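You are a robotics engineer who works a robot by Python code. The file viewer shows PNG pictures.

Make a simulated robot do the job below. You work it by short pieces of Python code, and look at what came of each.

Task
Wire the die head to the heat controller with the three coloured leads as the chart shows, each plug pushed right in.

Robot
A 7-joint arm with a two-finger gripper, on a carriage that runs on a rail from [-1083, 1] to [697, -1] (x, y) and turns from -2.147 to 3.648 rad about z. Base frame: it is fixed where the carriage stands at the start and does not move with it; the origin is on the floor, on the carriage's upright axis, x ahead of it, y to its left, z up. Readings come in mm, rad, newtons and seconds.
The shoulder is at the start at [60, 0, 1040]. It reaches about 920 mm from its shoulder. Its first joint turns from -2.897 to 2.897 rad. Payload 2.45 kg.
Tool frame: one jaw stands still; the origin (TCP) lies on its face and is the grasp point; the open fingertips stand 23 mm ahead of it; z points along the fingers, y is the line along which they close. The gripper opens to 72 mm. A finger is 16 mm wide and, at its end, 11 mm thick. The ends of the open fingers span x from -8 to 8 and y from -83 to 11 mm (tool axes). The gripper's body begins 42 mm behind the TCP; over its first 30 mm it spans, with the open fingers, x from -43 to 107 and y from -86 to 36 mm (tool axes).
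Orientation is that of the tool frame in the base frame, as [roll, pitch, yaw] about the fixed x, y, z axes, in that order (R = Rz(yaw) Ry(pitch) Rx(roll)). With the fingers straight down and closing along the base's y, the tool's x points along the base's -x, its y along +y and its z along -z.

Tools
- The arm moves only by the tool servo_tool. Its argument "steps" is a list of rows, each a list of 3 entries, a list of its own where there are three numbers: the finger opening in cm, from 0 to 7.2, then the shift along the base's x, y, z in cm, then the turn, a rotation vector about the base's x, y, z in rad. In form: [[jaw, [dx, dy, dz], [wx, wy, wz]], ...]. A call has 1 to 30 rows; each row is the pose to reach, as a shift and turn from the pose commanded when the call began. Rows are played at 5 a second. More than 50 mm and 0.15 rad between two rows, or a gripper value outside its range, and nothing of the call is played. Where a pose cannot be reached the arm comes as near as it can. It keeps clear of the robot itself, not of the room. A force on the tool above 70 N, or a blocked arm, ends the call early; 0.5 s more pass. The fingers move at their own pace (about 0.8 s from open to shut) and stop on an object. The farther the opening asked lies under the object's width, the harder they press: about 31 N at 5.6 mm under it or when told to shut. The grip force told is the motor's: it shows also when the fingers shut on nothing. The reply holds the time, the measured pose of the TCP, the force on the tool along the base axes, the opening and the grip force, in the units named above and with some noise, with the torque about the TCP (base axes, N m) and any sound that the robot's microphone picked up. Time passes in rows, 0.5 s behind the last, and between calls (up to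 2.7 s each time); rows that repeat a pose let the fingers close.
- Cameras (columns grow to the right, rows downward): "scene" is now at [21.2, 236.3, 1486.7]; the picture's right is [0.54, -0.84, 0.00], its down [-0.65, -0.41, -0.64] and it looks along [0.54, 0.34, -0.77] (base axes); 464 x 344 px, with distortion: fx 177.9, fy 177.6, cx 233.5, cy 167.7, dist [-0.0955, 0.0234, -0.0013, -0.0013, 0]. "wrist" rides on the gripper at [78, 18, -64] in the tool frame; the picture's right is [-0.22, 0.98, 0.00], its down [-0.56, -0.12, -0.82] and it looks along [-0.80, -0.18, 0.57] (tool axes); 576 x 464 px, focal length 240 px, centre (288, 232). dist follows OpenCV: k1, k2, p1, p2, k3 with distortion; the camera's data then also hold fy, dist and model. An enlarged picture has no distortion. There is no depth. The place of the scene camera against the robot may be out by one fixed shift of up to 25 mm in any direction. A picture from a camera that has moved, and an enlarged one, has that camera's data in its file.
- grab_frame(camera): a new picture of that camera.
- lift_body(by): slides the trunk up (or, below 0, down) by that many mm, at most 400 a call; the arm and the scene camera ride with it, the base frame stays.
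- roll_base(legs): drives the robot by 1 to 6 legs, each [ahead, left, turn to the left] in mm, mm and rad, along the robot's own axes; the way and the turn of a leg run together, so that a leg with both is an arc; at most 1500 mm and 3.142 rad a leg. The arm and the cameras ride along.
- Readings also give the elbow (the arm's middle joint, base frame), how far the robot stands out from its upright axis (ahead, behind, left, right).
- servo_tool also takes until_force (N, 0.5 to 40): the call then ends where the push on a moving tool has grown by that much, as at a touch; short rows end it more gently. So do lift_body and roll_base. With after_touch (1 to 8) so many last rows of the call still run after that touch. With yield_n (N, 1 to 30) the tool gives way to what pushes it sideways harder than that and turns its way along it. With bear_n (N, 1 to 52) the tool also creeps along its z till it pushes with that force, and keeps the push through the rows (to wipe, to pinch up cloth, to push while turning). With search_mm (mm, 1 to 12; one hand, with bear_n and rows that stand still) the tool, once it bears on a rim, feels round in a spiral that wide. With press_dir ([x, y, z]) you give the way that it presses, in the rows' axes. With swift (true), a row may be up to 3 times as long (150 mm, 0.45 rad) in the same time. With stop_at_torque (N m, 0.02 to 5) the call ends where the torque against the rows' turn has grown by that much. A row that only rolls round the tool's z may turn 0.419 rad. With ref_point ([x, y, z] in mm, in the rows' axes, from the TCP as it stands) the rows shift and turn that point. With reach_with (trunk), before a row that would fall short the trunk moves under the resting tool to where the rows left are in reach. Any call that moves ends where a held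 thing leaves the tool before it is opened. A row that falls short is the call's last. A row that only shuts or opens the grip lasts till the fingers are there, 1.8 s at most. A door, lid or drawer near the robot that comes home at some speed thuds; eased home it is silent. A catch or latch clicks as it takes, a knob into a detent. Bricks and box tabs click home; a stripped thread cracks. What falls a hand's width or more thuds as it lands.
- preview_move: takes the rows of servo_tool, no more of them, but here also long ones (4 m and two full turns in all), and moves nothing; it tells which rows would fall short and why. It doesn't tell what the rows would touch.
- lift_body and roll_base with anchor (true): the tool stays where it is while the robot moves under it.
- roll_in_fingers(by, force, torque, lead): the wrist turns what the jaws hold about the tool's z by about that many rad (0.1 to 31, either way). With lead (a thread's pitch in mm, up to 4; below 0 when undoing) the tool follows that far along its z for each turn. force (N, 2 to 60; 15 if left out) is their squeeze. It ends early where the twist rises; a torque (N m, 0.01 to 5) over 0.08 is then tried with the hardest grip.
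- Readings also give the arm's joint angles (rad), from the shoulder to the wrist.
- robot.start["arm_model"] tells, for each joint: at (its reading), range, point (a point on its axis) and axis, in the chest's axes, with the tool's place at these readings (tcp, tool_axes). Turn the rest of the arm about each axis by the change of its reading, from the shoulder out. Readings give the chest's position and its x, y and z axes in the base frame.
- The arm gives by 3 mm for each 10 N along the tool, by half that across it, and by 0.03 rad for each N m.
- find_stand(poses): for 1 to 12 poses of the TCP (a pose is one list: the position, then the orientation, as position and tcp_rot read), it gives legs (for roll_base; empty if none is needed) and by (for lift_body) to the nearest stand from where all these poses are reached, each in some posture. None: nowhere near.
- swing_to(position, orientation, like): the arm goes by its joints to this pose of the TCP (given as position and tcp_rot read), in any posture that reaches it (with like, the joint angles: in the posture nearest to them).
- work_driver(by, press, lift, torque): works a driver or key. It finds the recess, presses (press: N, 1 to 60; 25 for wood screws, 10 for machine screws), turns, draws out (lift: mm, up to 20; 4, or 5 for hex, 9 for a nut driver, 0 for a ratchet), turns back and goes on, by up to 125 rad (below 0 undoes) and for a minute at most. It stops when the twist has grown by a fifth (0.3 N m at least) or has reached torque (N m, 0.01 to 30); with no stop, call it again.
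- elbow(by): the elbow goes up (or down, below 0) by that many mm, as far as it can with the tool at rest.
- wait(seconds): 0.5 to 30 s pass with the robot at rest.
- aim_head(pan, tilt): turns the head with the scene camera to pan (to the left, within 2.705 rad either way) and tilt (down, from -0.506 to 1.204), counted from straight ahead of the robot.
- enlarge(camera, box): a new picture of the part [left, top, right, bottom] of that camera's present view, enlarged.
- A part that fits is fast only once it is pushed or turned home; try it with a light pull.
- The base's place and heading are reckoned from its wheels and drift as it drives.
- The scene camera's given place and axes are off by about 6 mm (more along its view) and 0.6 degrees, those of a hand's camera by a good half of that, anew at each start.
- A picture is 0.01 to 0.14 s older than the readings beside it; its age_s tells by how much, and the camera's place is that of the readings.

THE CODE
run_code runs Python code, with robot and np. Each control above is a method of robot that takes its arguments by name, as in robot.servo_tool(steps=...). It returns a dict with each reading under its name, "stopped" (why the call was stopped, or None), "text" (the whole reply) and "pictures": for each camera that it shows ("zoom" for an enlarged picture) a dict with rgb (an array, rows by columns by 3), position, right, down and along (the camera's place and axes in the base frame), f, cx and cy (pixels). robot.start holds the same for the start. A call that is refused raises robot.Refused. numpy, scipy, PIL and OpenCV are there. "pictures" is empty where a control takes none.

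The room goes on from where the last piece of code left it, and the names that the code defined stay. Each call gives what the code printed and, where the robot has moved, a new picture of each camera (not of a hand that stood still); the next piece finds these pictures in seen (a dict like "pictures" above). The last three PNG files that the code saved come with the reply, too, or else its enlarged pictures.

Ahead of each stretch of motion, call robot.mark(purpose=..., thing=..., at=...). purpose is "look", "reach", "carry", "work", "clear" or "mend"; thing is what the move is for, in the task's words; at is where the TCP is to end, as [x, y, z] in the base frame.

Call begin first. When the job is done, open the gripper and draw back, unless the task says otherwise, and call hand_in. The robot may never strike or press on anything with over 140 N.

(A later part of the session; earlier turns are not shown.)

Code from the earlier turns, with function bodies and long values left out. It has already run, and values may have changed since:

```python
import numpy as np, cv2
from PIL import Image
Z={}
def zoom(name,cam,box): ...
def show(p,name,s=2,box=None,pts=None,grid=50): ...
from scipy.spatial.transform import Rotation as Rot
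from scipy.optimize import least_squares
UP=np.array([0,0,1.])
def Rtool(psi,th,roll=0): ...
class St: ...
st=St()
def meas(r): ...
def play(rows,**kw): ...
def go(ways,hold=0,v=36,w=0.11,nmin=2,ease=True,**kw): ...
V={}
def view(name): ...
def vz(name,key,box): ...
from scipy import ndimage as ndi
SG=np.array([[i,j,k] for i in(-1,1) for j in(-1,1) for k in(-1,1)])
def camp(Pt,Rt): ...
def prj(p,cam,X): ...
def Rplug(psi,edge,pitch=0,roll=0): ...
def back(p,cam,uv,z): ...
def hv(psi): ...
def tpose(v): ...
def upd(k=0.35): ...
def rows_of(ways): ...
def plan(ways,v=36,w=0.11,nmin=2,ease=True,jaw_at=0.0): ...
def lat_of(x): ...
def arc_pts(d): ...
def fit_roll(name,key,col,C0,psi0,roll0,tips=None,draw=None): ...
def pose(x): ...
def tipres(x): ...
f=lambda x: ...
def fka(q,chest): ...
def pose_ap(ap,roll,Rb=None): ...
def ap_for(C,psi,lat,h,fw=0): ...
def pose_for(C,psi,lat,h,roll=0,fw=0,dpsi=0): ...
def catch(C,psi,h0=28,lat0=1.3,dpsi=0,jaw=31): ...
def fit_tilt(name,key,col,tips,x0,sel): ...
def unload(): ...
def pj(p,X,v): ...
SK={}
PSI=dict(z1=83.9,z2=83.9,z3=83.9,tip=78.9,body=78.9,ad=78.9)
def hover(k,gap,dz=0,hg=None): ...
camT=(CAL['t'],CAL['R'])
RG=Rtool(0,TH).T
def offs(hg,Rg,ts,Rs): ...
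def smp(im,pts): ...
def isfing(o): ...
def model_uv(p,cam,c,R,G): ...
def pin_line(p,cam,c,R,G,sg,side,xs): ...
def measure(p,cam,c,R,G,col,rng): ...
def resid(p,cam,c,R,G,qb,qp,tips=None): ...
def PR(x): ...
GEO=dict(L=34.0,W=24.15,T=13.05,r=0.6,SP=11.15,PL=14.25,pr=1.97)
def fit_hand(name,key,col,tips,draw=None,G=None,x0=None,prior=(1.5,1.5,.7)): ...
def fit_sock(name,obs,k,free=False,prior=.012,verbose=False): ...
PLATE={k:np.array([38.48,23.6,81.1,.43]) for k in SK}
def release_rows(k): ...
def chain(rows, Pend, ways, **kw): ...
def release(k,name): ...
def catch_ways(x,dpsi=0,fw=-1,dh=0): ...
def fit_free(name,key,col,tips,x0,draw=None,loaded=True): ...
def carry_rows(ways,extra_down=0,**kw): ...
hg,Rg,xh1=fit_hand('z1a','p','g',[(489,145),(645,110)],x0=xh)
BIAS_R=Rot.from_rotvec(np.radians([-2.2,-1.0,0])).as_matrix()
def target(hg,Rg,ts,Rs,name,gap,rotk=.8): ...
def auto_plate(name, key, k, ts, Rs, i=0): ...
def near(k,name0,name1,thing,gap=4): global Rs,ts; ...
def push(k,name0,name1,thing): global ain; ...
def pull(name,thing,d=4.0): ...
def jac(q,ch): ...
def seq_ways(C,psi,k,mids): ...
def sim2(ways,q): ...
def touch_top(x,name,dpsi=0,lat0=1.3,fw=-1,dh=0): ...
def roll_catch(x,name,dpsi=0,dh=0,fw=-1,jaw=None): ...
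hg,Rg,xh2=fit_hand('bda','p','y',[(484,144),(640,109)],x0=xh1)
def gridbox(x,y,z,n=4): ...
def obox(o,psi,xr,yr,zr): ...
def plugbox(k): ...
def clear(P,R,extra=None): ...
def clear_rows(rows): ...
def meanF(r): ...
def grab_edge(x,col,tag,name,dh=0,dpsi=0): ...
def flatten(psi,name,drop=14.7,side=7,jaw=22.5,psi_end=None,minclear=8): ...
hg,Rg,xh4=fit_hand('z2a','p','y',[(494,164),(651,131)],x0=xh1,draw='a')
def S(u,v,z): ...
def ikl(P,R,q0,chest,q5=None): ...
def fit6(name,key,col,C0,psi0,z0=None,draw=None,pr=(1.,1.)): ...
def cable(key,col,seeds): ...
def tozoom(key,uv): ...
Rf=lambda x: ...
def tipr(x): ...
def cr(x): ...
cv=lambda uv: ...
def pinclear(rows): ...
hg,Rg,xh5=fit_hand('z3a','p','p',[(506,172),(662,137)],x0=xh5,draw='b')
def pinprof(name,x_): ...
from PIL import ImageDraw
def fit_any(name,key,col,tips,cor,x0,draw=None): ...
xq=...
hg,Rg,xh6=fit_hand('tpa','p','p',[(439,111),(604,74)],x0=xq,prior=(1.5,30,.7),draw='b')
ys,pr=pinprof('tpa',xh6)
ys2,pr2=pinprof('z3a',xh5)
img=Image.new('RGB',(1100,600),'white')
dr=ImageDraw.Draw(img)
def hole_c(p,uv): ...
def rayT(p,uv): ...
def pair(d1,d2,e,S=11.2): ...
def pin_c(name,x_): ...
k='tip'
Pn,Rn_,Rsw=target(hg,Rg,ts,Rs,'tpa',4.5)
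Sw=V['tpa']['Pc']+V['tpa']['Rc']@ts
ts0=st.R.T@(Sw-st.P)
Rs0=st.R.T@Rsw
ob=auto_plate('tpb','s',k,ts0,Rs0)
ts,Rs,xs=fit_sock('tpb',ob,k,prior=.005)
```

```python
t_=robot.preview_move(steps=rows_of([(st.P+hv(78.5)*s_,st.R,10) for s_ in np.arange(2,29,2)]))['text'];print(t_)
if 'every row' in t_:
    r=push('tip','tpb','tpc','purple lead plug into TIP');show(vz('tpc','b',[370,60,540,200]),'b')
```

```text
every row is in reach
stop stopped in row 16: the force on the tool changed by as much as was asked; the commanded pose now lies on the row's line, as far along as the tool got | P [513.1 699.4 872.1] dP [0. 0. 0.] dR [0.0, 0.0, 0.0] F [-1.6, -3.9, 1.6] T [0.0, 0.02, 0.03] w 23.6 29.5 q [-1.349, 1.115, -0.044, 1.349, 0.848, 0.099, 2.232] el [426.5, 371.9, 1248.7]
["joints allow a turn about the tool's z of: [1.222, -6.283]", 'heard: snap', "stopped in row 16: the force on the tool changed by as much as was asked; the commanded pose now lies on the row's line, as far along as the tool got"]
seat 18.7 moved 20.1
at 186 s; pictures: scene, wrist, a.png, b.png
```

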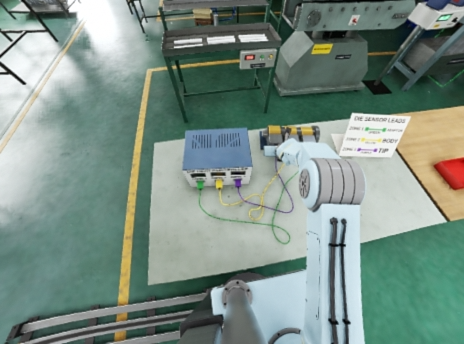

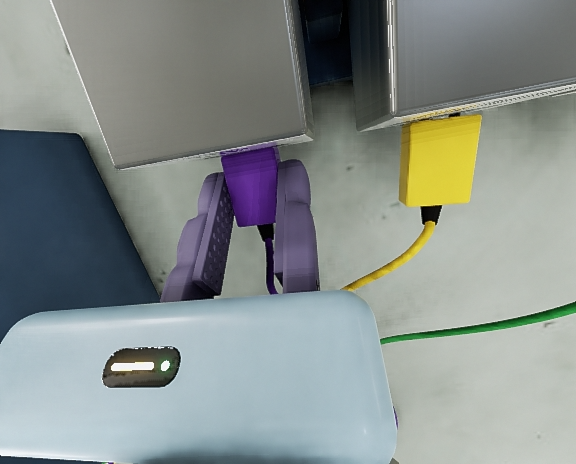

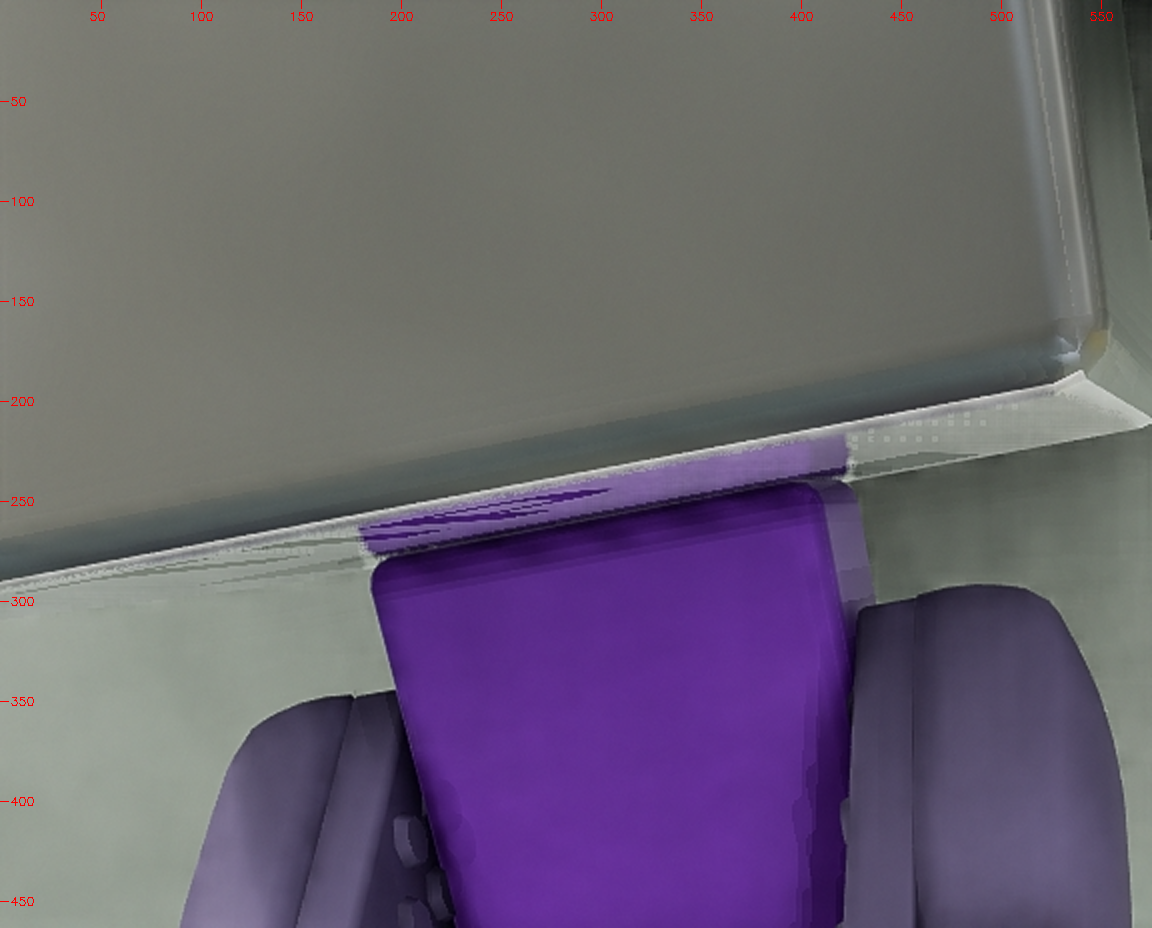

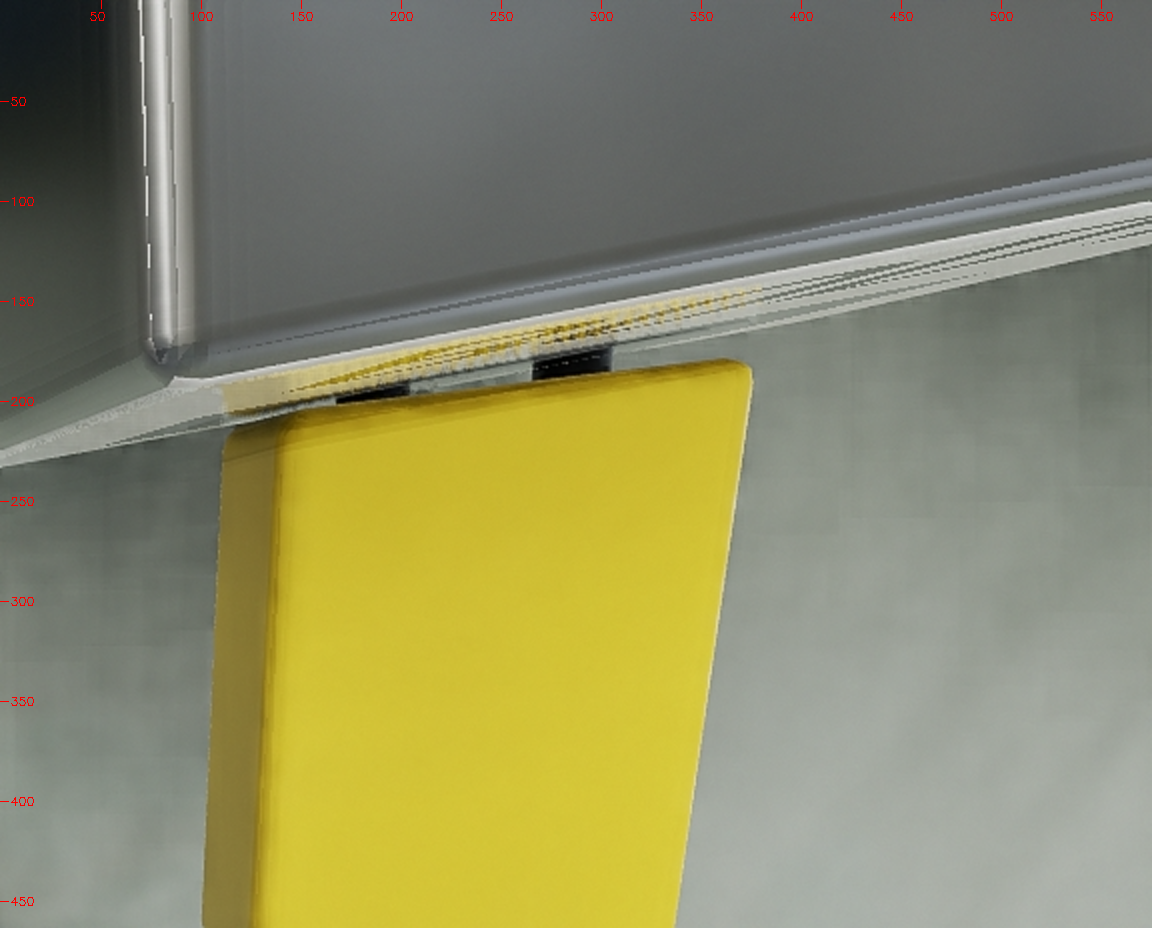

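```python
r=pull('tpd','purple lead plug in TIP',3.2)
v=V['tpd'];p=vz('tpd','b',[365,85,525,245]);cam=camp(v['Pm'],v['Rm']);G=GEO
Rf=lambda x:Rplug(x[3],False,x[4],x[5]);x=np.r_[SK['body']-hv(74)*18+[0,1,0],74,0,0]
for rng in (25,12,6,3.5):
    qb,qp=measure(p,cam,x[:3],Rf(x),G,'y',rng);x=least_squares(lambda x:np.r_[resid(p,cam,x[:3],Rf(x),G,qb,[]),x[4]/1,x[5]/1],x,loss='soft_l1',f_scale=.6).x
print(x);xbody=x
X=np.array([[sx*16.8,sy*11.9,sz*6.3] for sx,sy,sz in SG])@Rf(x).T+x[:3];show(p,'a',pts=np.r_[prj(p,cam,X),qb[::3]]-.5)
print('tip plug centre',v['Pm']+v['Rm']@hg,'TCP',v['Pm'])
```

```text
stop None | P [513.  699.2 871.8] dP [ 0.54  2.94 -0.6 ] dR [0.0088, -0.0018, -0.003] F [-1.9, 3.4, -1.0] T [0.01, 0.02, 0.03] w 24.1 29.8 q [-1.335, 1.114, -0.019, 1.358, 0.853, 0.073, 2.227] el [432.7, 370.3, 1246.8]
['mean force: [-1.84, 2.6, -0.8]', "joints allow a turn about the tool's z of: [1.222, -6.283]"]
[577.32 697.99 866.52  76.15  -2.52 -16.06]
tip plug centre [503.22 710.83 857.31] TCP [513.  699.2 871.8]
at 187 s; pictures: scene, wrist, b.png, a.png
```

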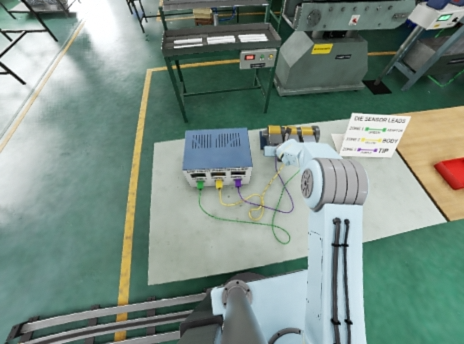

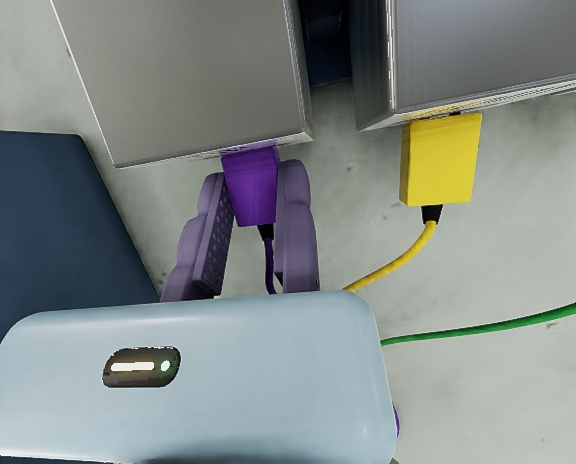

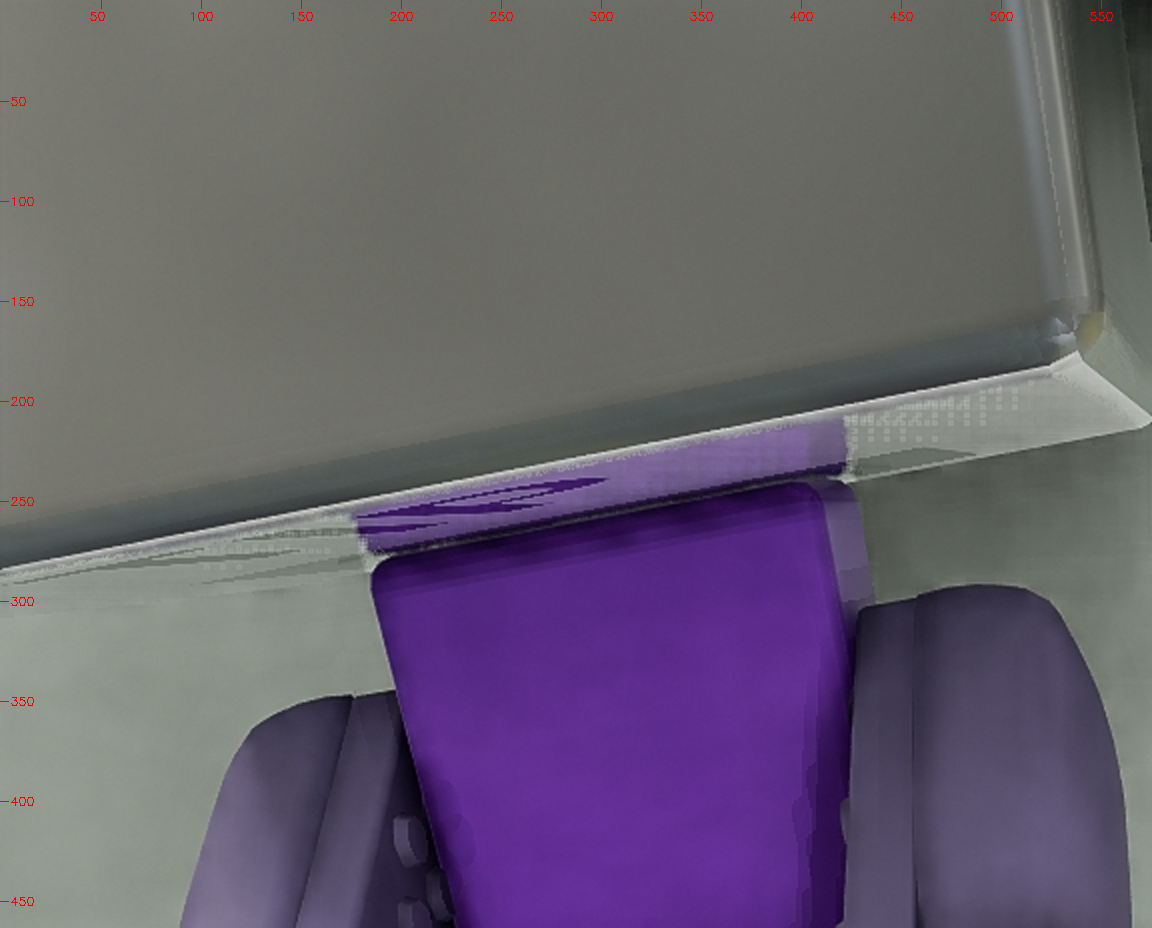

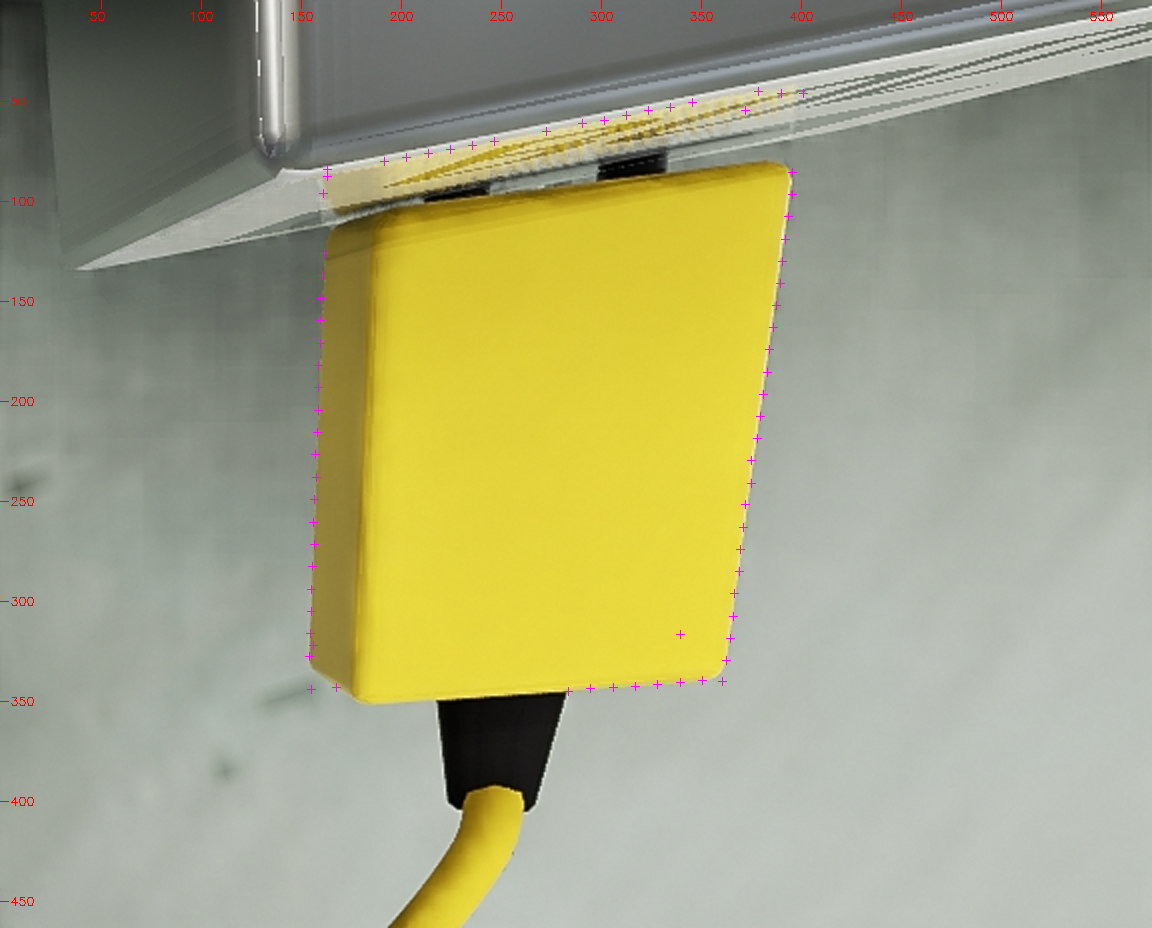

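```python
cor=[((1,1,1),(385,210)),((1,-1,1),(796,158)),((-1,-1,1),(724,679)),((-1,1,1),(353,706)),((-1,1,-1),(308,665)),((1,1,-1),(327,232))]
s=least_squares(lambda x:np.r_[np.concatenate([prj(p,cam,Rf(x)@(np.array(s_)*[16.9,11.95,6.4])+x[:3])[0]-np.array(u)/2 for s_,u in cor]),x[4],x[5]],np.r_[580,695,856,74,0,0]);print(s.x,np.round(s.fun,1))
a=hv(78.5);rt=np.cross(a,UP);Pseat=np.array([512.8,699.3,872.0]);Rb=st.R.copy()
Pb=Pseat+rt*81.1;print('aligned BODY plug centre would be',Pb+Rb@hg)
P=st.P+a*2.0
w1=[(P,Rb,38),(P+rt*3,Rb,38),(P+rt*4+UP*9-a*2,Rb,38),(P+rt*6+UP*24-a*6,Rb,38),(P+rt*12+UP*33-a*9,Rb,38)]
robot.mark(purpose='clear',thing='purple lead plug in TIP',at=list(map(float,w1[-1][0])))
plugbox('tip');print(clear_rows(rows_of(w1)))
play(rows_of(w1))
Pg=Pb+rt*3.5-a*2.5
rows=plan([(Pseat+rt*45+UP*36-a*12,Rb,38,24),(Pg-rt*5+UP*31-a*8,Rb,38,20),(Pg+UP*16-a*4,Rb,38,12),(Pg,Rb,38,10)],v=24)
print(len(rows),robot.preview_move(steps=rows)['text'],clear_rows(rows))
```

```text
[580.31 694.31 858.1   75.09  -0.7   -1.4 ] [-0.5 -0.3 -1.9 -0.2 -2.   1.8  2.6  0.2  1.5  2.1  1.  -3.5 -0.7 -1.4]
aligned BODY plug centre would be [582.43 694.61 857.42]
[(1.2, 'fingers', 'plug_tip'), (-1.8, 'fingers', 'plug_tip'), (-2.8, 'fingers', 'plug_tip'), (10.2, 'fingers', 'plug_tip'), (17.3, 'fingers', 'die')]
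stop None | P [523.1 687.9 903.3] dP [ 0.27  0.89 -2.1 ] dR [0.0091, -0.0002, -0.0038] F [0.0, -1.1, 0.6] T [-0.01, 0.03, -0.01] w 38.1 0.0 q [-1.321, 1.037, -0.03, 1.415, 0.846, 0.103, 2.21] el [438.6, 356.3, 1279.1]
["joints allow a turn about the tool's z of: [1.222, -6.283]"]
8 every row is in reach [(18.5, 'fingers', 'die'), (19.3, 'fingers', 'die'), (18.9, 'fingers', 'die'), (16.9, 'fingers', 'plug_body'), (7.8, 'fingers', 'plug_body'), (-1.4, 'fingers', 'plug_body'), (-1.4, 'fingers', 'plug_body'), (-1.2, 'fingers', 'plug_body')]
at 188 s; pictures: scene, wrist
```

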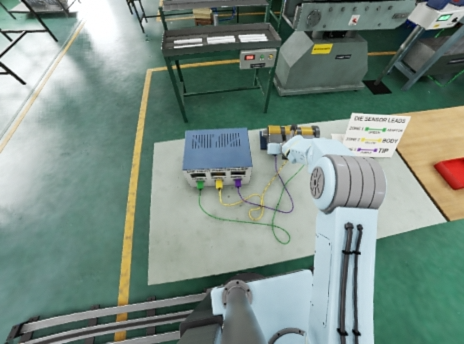

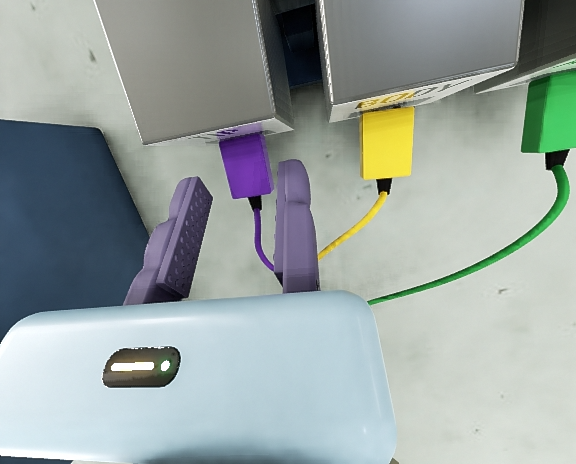

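```python
robot.mark(purpose='mend',thing='yellow lead plug in BODY, skewed by a tug on its lead',at=list(map(float,Pg)))
play(rows);upd(.6);view('bfa');show(vz('bfa','p',[165,110,325,245]),'a')
show(vz('bfa','t',[0,130,150,280]),'b');show(vz('bfa','d',[370,70,520,220]),'c')
```

```text
stop None | P [594.8 681.9 870.1] dP [-0.4   1.92 -1.9 ] dR [0.0088, -0.0018, -0.003] F [0.1, 0.8, 0.3] T [-0.01, 0.01, -0.01] w 38.1 0.1 q [-1.166, 1.133, 0.04, 1.311, 0.806, 0.14, 2.094] el [494.5, 353.4, 1240.0]
["joints allow a turn about the tool's z of: [1.396, -6.283]"]
at 190 s; pictures: scene, wrist, a.png, b.png, c.png
```

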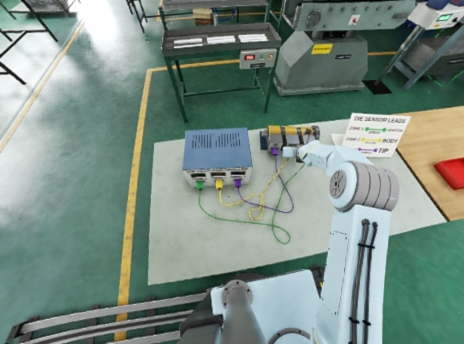

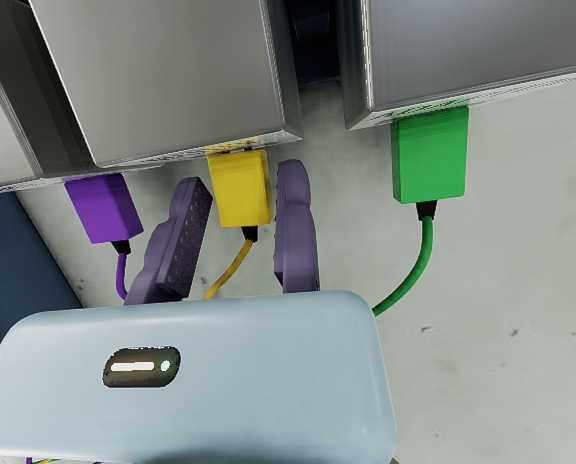

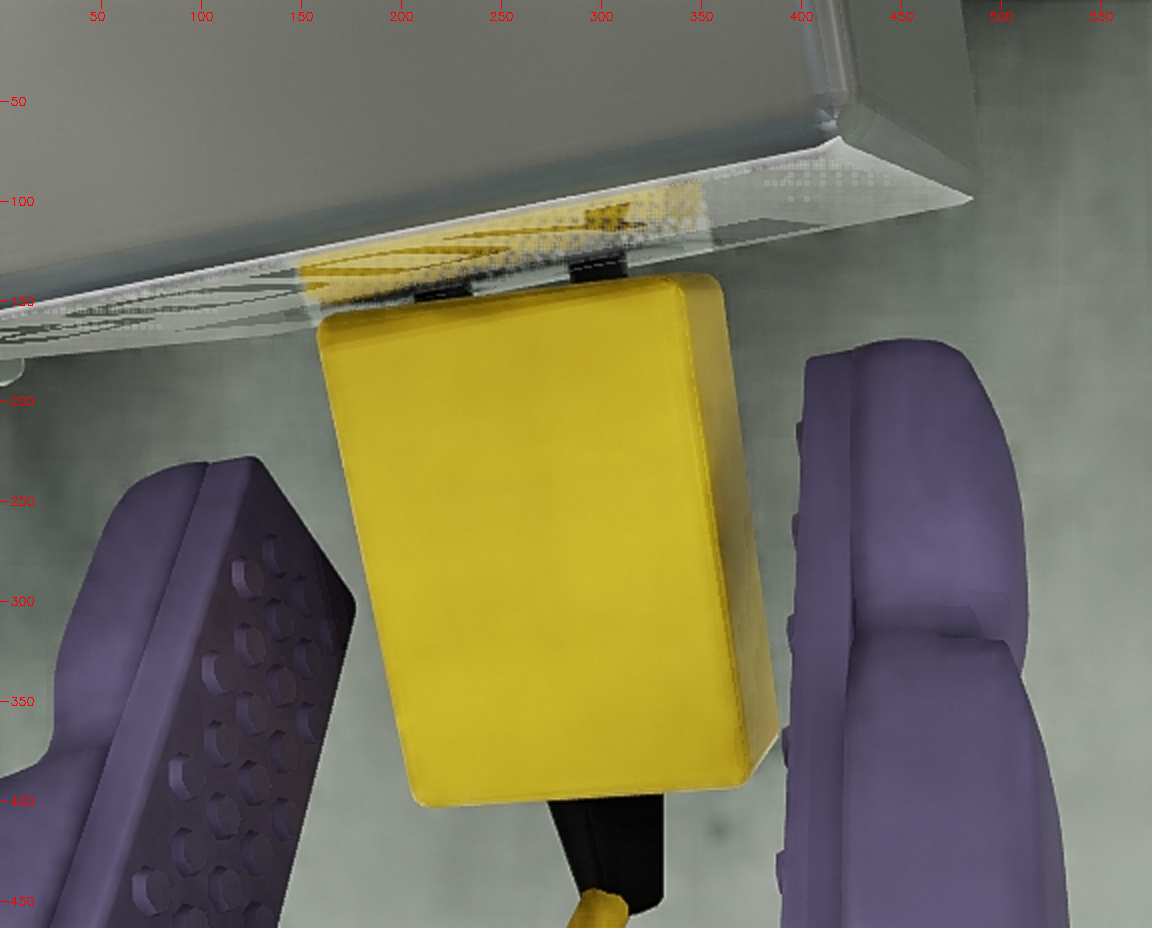

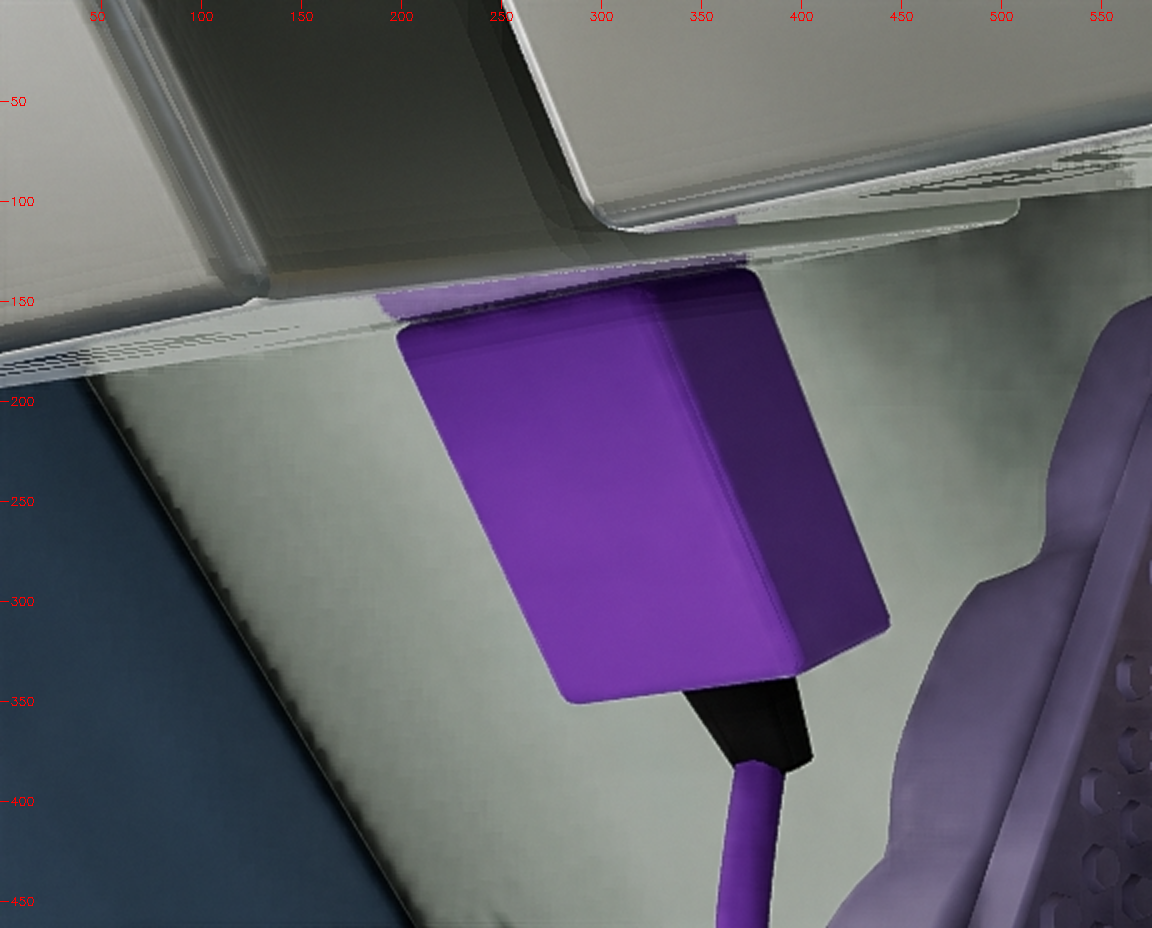

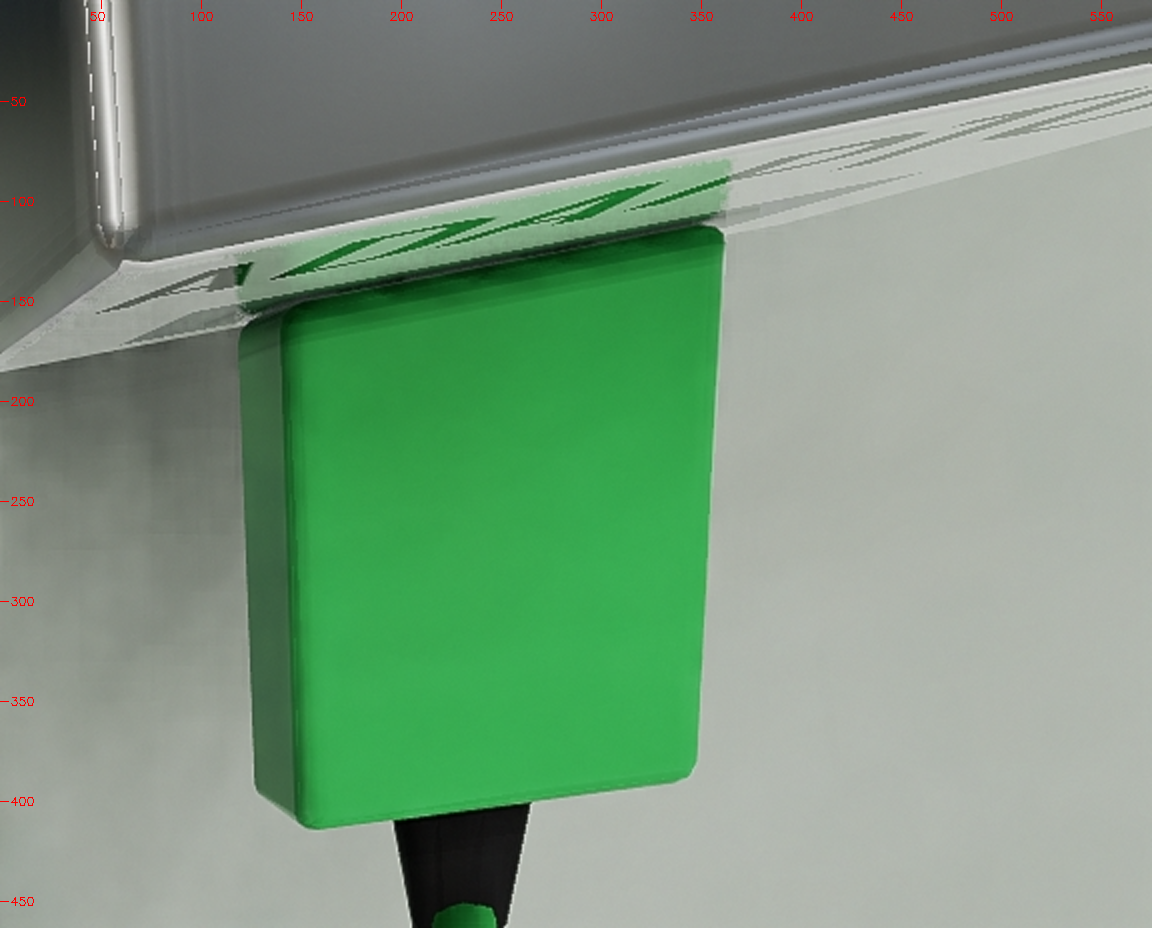

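```python
def off(name,key,uv,z):
    v=V[name];return back(v['z'][key],camp(v['Pm'],v['Rm']),np.array(uv)/2,z)-v['Pm']-v['Rm']@hg
d1=off('bfa','p',(839,136),901.5)-off('tpc','s',(1080,371),901.5);d2=off('bfa','p',(973,198),838)-off('tpc','s',(1156,423),838)
print(d1@rt,d1@a,d2@rt,d2@a)
sh=float(np.clip((d1+d2)@rt/2-.2,-4.8,-2))
P=st.P+rt*sh;ain=a
rows=rows_of([(st.P+rt*sh*.6,st.R,38),(P,st.R,22.5),(P+a*.5,st.R,10)])
robot.mark(purpose='mend',thing='yellow lead plug in BODY, straightened',at=list(map(float,P)))
r=play(rows)
robot.mark(purpose='work',thing='yellow lead plug into BODY, pressed home again',at=list(map(float,st.P+a*2)))
Pq=meas(r)[0];r=play(rows_of([(st.P+a*s_-UP*max(0,s_-3)*.25,st.R,10) for s_ in np.arange(1,11.1,1.25)]),until_force=22);print('moved',(meas(r)[0]-Pq)@a)
view('bfb');show(vz('bfb','s',[190,90,300,200]),'a')
```

```text
-5.267847201878195 1.4071889844808743 -5.319481976024655 1.6155395056194222
stop None | P [590.9 682.4 870.5] dP [ 0.54 -0.18 -0.36] dR [-0.0002, 0.0009, -0.0016] F [-0.6, -3.0, -0.2] T [-0.03, -0.02, 0.01] w 24.1 29.7 q [-1.18, 1.131, 0.031, 1.314, 0.812, 0.14, 2.101] el [488.7, 356.4, 1237.8]
["joints allow a turn about the tool's z of: [1.396, -6.283]"]
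stop stopped in row 9: the force on the tool changed by as much as was asked; the commanded pose now lies on the row's line, as far along as the tool got | P [591.2 683.7 870.3] dP [0. 0. 0.] dR [0.0, 0.0, 0.0] F [0.3, -3.6, 1.3] T [-0.04, -0.02, 0.0] w 23.7 30.4 q [-1.182, 1.133, 0.024, 1.306, 0.81, 0.154, 2.096] el [488.0, 354.8, 1240.9]
["joints allow a turn about the tool's z of: [1.396, -6.283]", "stopped in row 9: the force on the tool changed by as much as was asked; the commanded pose now lies on the row's line, as far along as the tool got"]
moved 1.3337124963323181
at 193 s; pictures: scene, wrist, a.png
```

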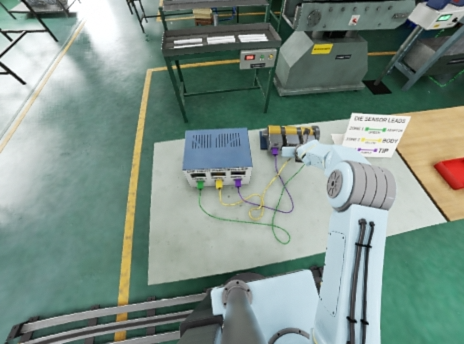

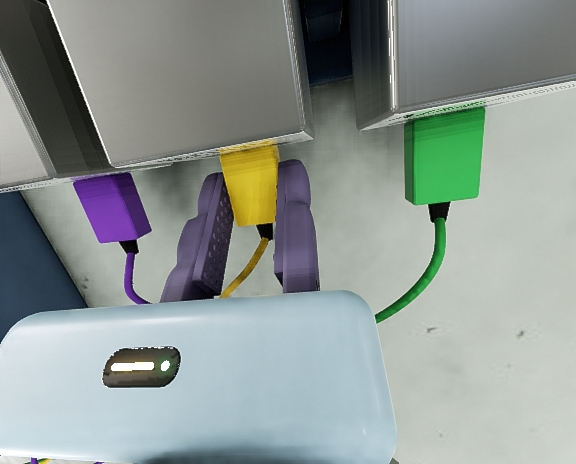

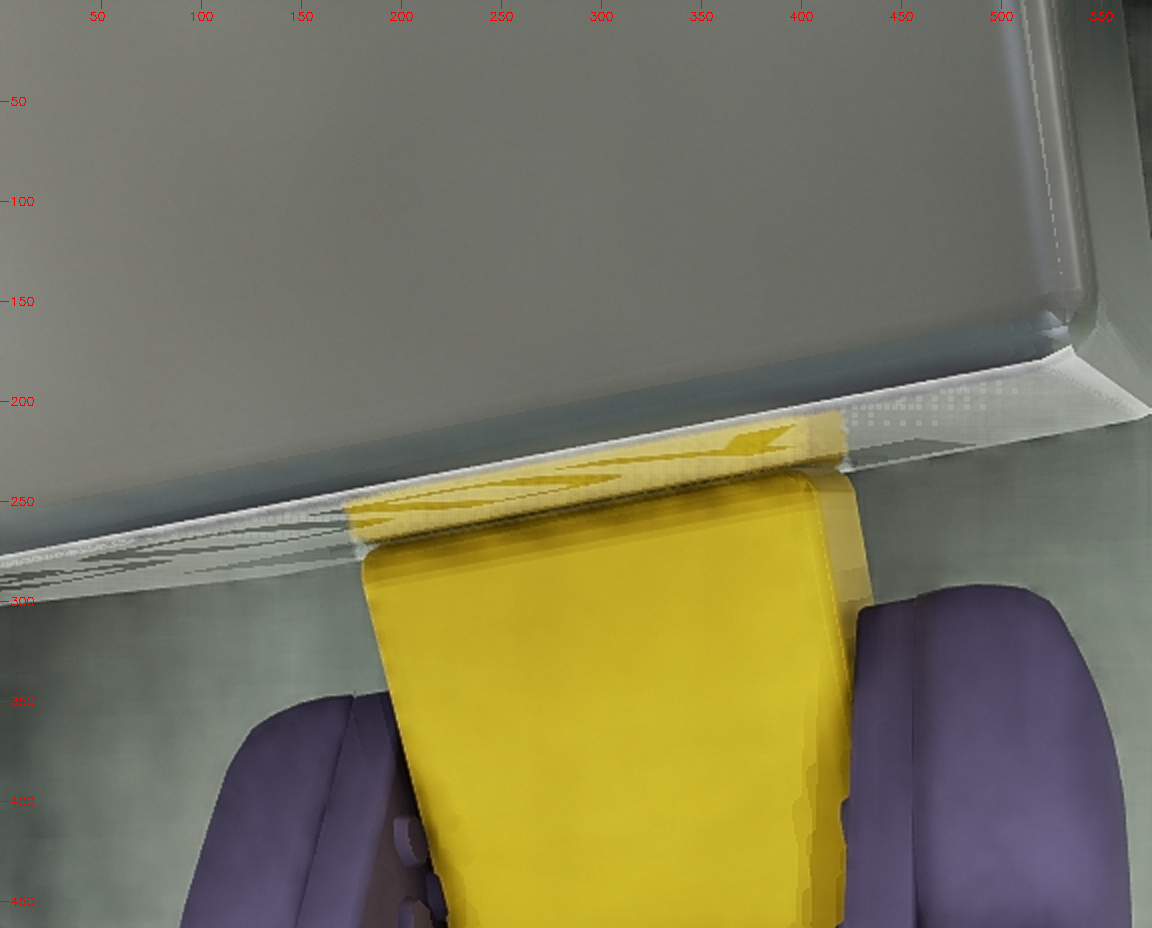

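```python
r=pull('bfc','yellow lead plug in BODY',3.6)
```

```text
stop None | P [591.  683.5 870.2] dP [ 0.52  3.33 -0.4 ] dR [0.0036, -0.0024, -0.0102] F [0.6, 3.2, 0.0] T [-0.05, -0.02, -0.03] w 23.7 29.8 q [-1.178, 1.131, 0.033, 1.312, 0.819, 0.136, 2.096] el [490.0, 354.8, 1241.6]
['mean force: [1.02, 2.58, 0.14]', "joints allow a turn about the tool's z of: [1.396, -6.283]"]
at 195 s; pictures: scene, wrist, b.png
```

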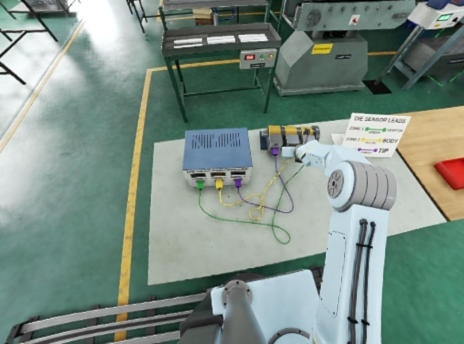

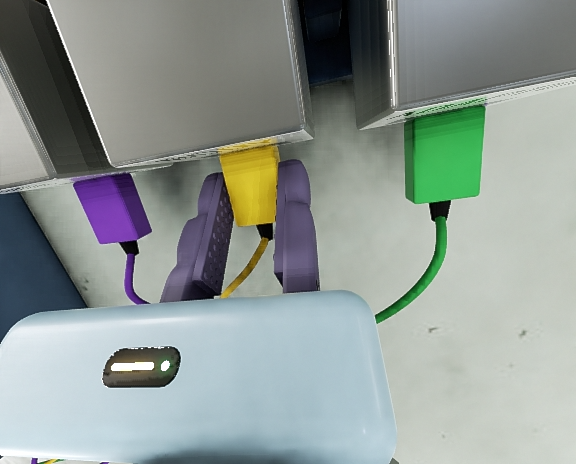

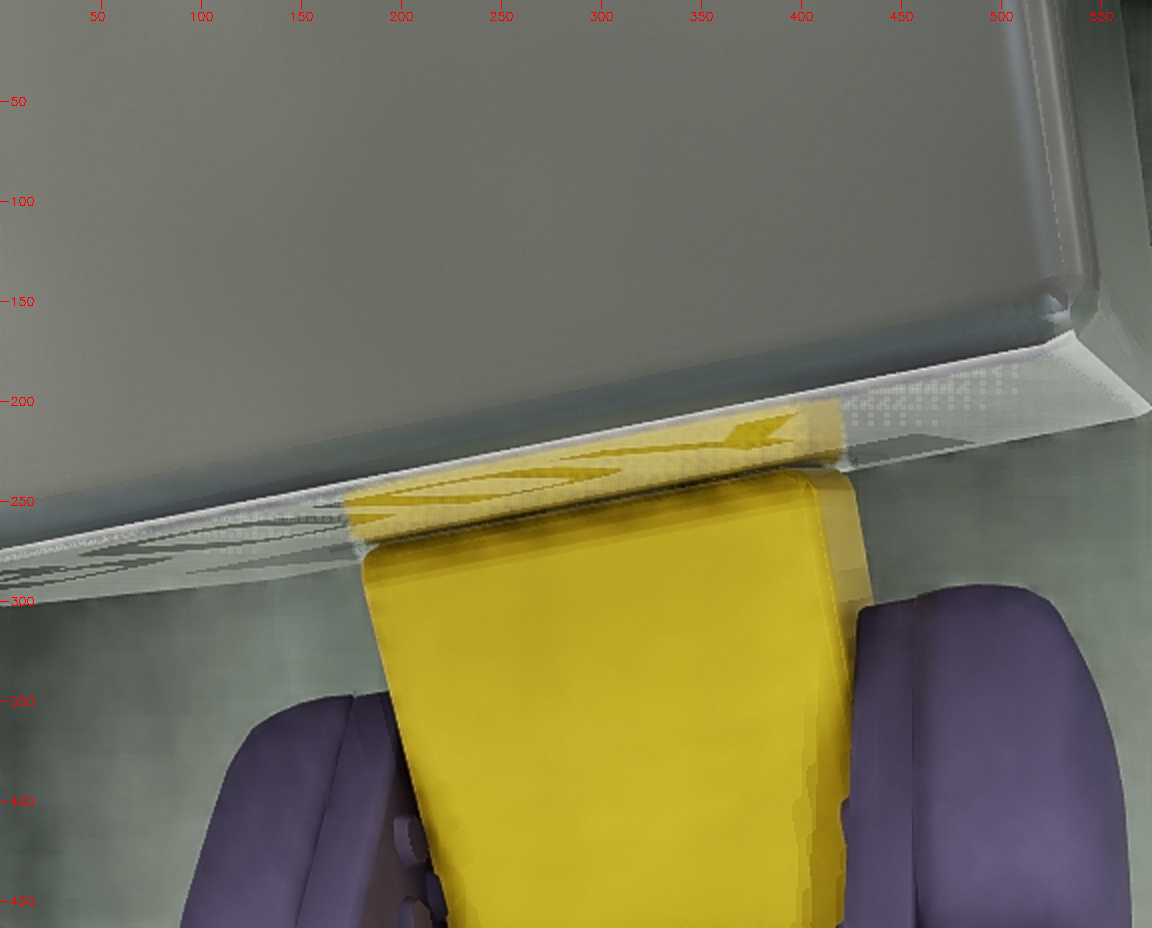

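```python
P=st.P+a*2.2;Rb=st.R.copy()
w1=[(P,Rb,38),(P+rt*3,Rb,38),(P+rt*4.5+UP*9-a*1,Rb,38),(P+rt*4.5+UP*24-a*3,Rb,38),(P+rt*2+UP*42-a*6,Rb,38),(P-rt*4+UP*56-a*9,Rb,38)]
robot.mark(purpose='clear',thing='yellow lead plug in BODY',at=list(map(float,w1[-1][0])))
play(rows_of(w1));upd(.7);view('fa');show(vz('fa','d',[90,60,450,220]),'a')
zoom('sc','scene',[188,168,252,198]);show(Z['sc'],'b')
f_=V['z3f']['full'];show(f_,'c',s=5,box=[0,30,230,180])
```

```text
stop None | P [585.2 676.6 927.5] dP [-0.01  2.29  0.9 ] dR [0.0036, -0.0024, -0.0102] F [-0.2, -0.4, 0.2] T [-0.01, 0.0, -0.01] w 37.7 0.0 q [-1.229, 1.012, -0.051, 1.381, 0.808, 0.216, 2.122] el [468.7, 340.9, 1284.6]
["joints allow a turn about the tool's z of: [1.222, -6.283]"]
at 196 s; pictures: scene, wrist, a.png, b.png, c.png
```

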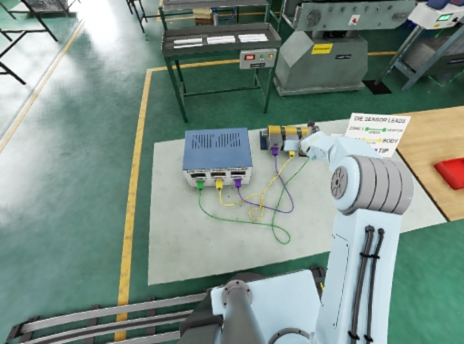

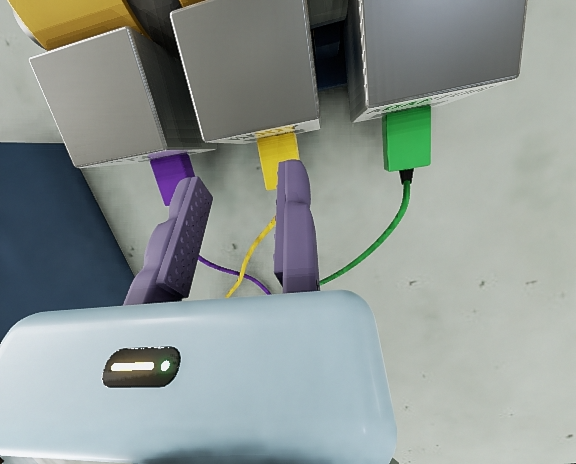

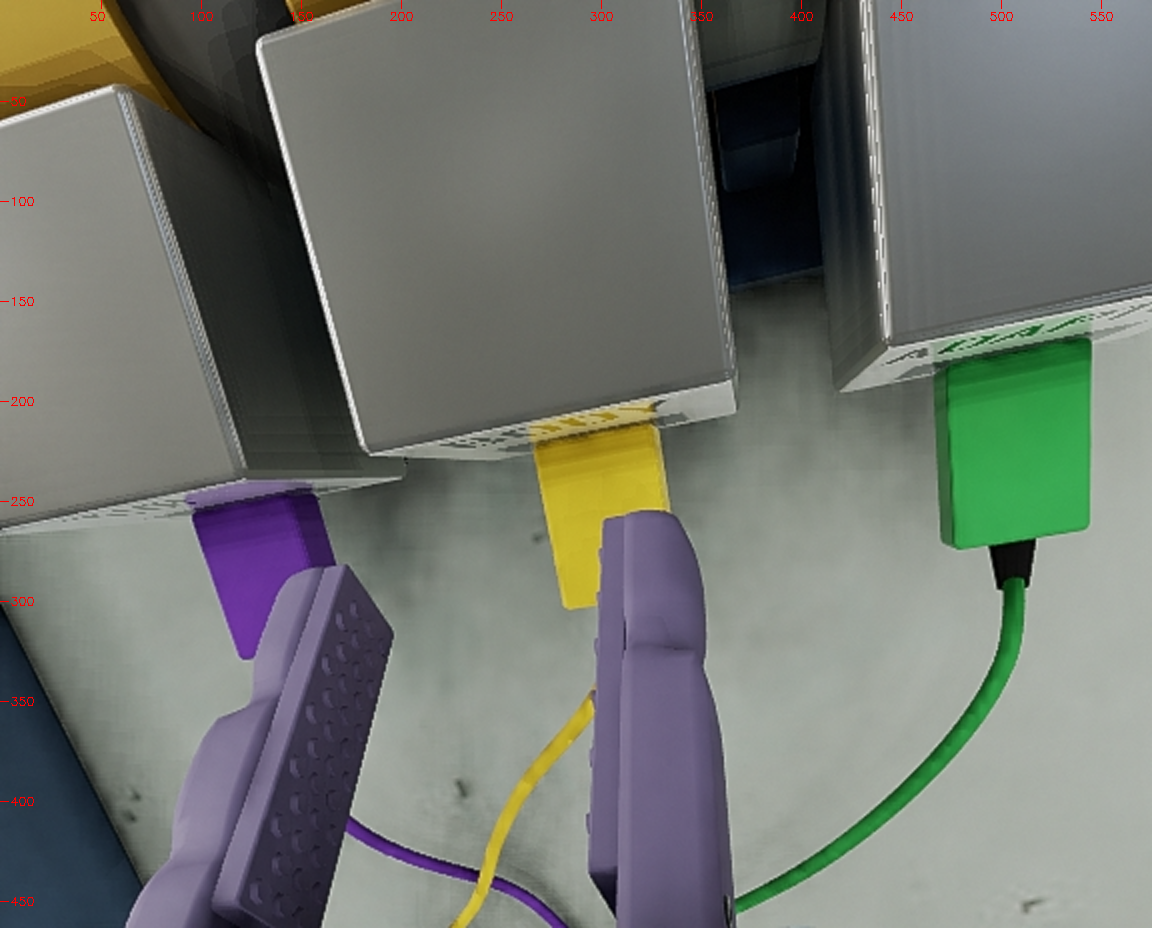

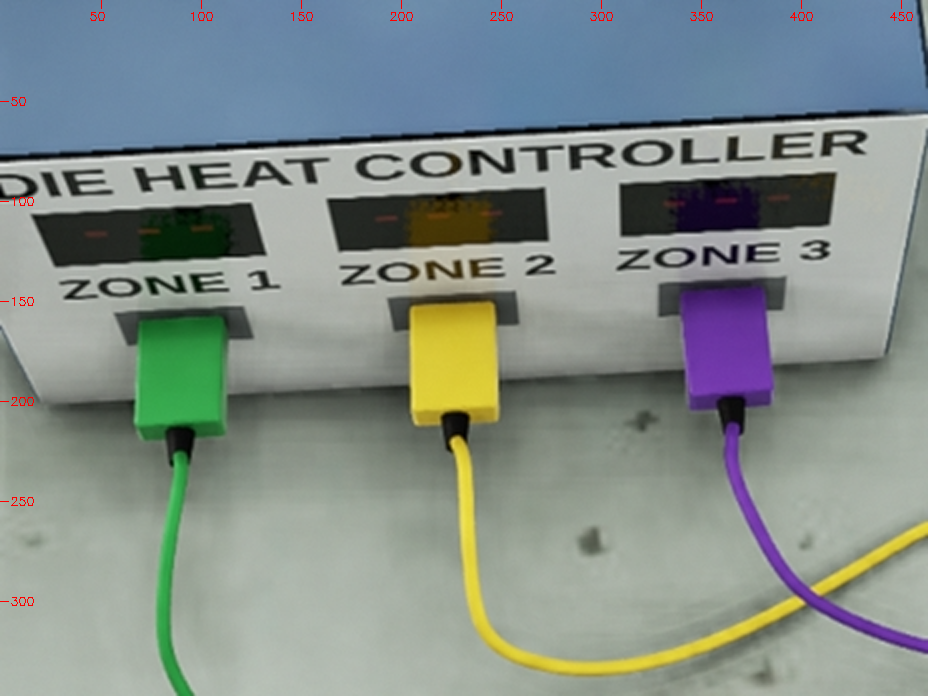

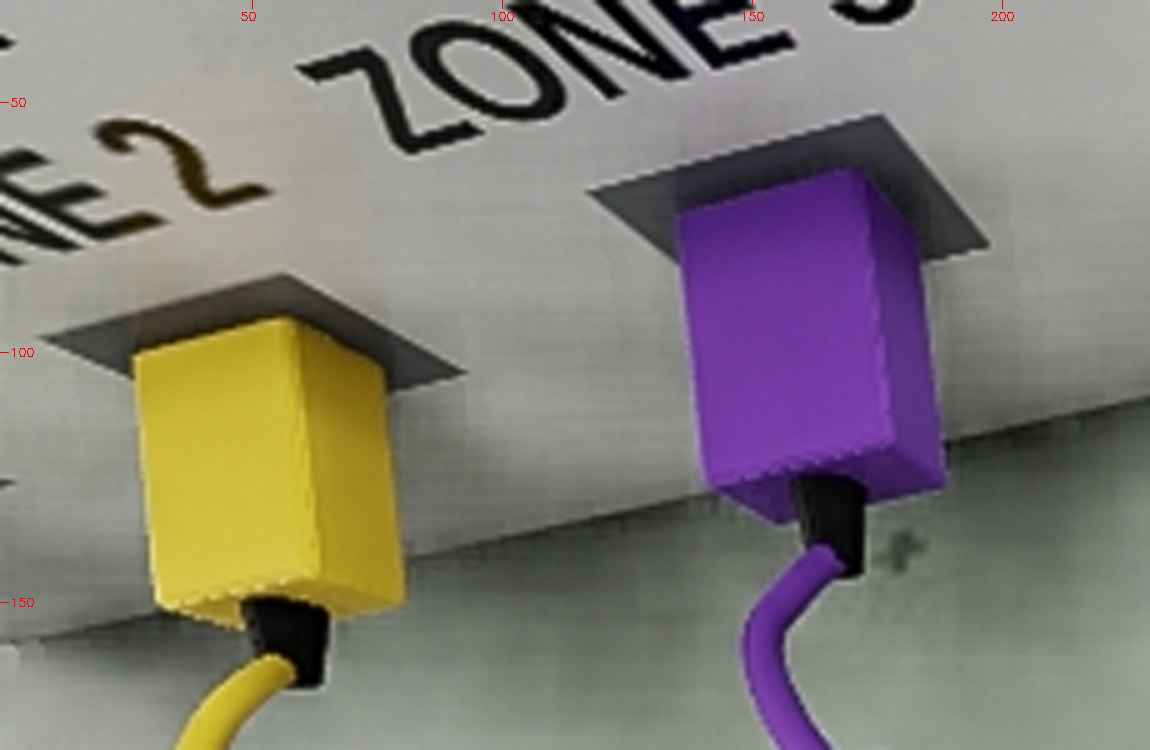

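```python
Pe=np.array([400.,545.,1010.]);Re=Rtool(81,52)
rows=plan([(np.array([530,630,978.]),st.R,38),(Pe,Re,38)],v=36)
t_=robot.preview_move(steps=rows)['text'];c_=min(clear_rows(rows));print(len(rows),t_,c_)
if 'every row' in t_ and c_[0]>20:
    robot.mark(purpose='clear',thing='hand away from the wired die head and controller',at=list(map(float,Pe)))
    play(rows);upd(.7);view('fz');v=V['fz'];uv=prj(v['full'],camp(*tpose(v)),np.array([SK[k]-hv(83.7)*15 for k in ('z1','z2','z3')]));print(uv)
    x0=max(0,int(uv[0,0]-25));x1=int(uv[2,0]+35);yc=int(uv[:,1].mean());hh=int((x1-x0)*.4)
    show(vz('fz','c',[x0,yc-hh,x1,yc+hh]),'a')
    zoom('sg','scene',[175,105,415,265]);show(Z['sg'],'b')
```

```text
9 every row is in reach (34.9, 'fingers', 'die')
stop None | P [ 400.7  543.7 1010.3] dP [ 0.7 -1.3  0.3] dR [0.0063, 0.0027, 0.0011] F [0.1, 0.3, 0.0] T [0.01, 0.02, 0.0] w 37.7 0.1 q [-1.194, 0.599, 0.372, 2.094, 0.909, -0.339, 2.368] el [429.0, 245.2, 1418.0]
["joints allow a turn about the tool's z of: [1.047, -3.84]"]
[[ 88.84 203.44]
 [145.55 190.15]
 [206.4  176.16]]
at 198 s; pictures: scene, wrist, a.png, b.png
```

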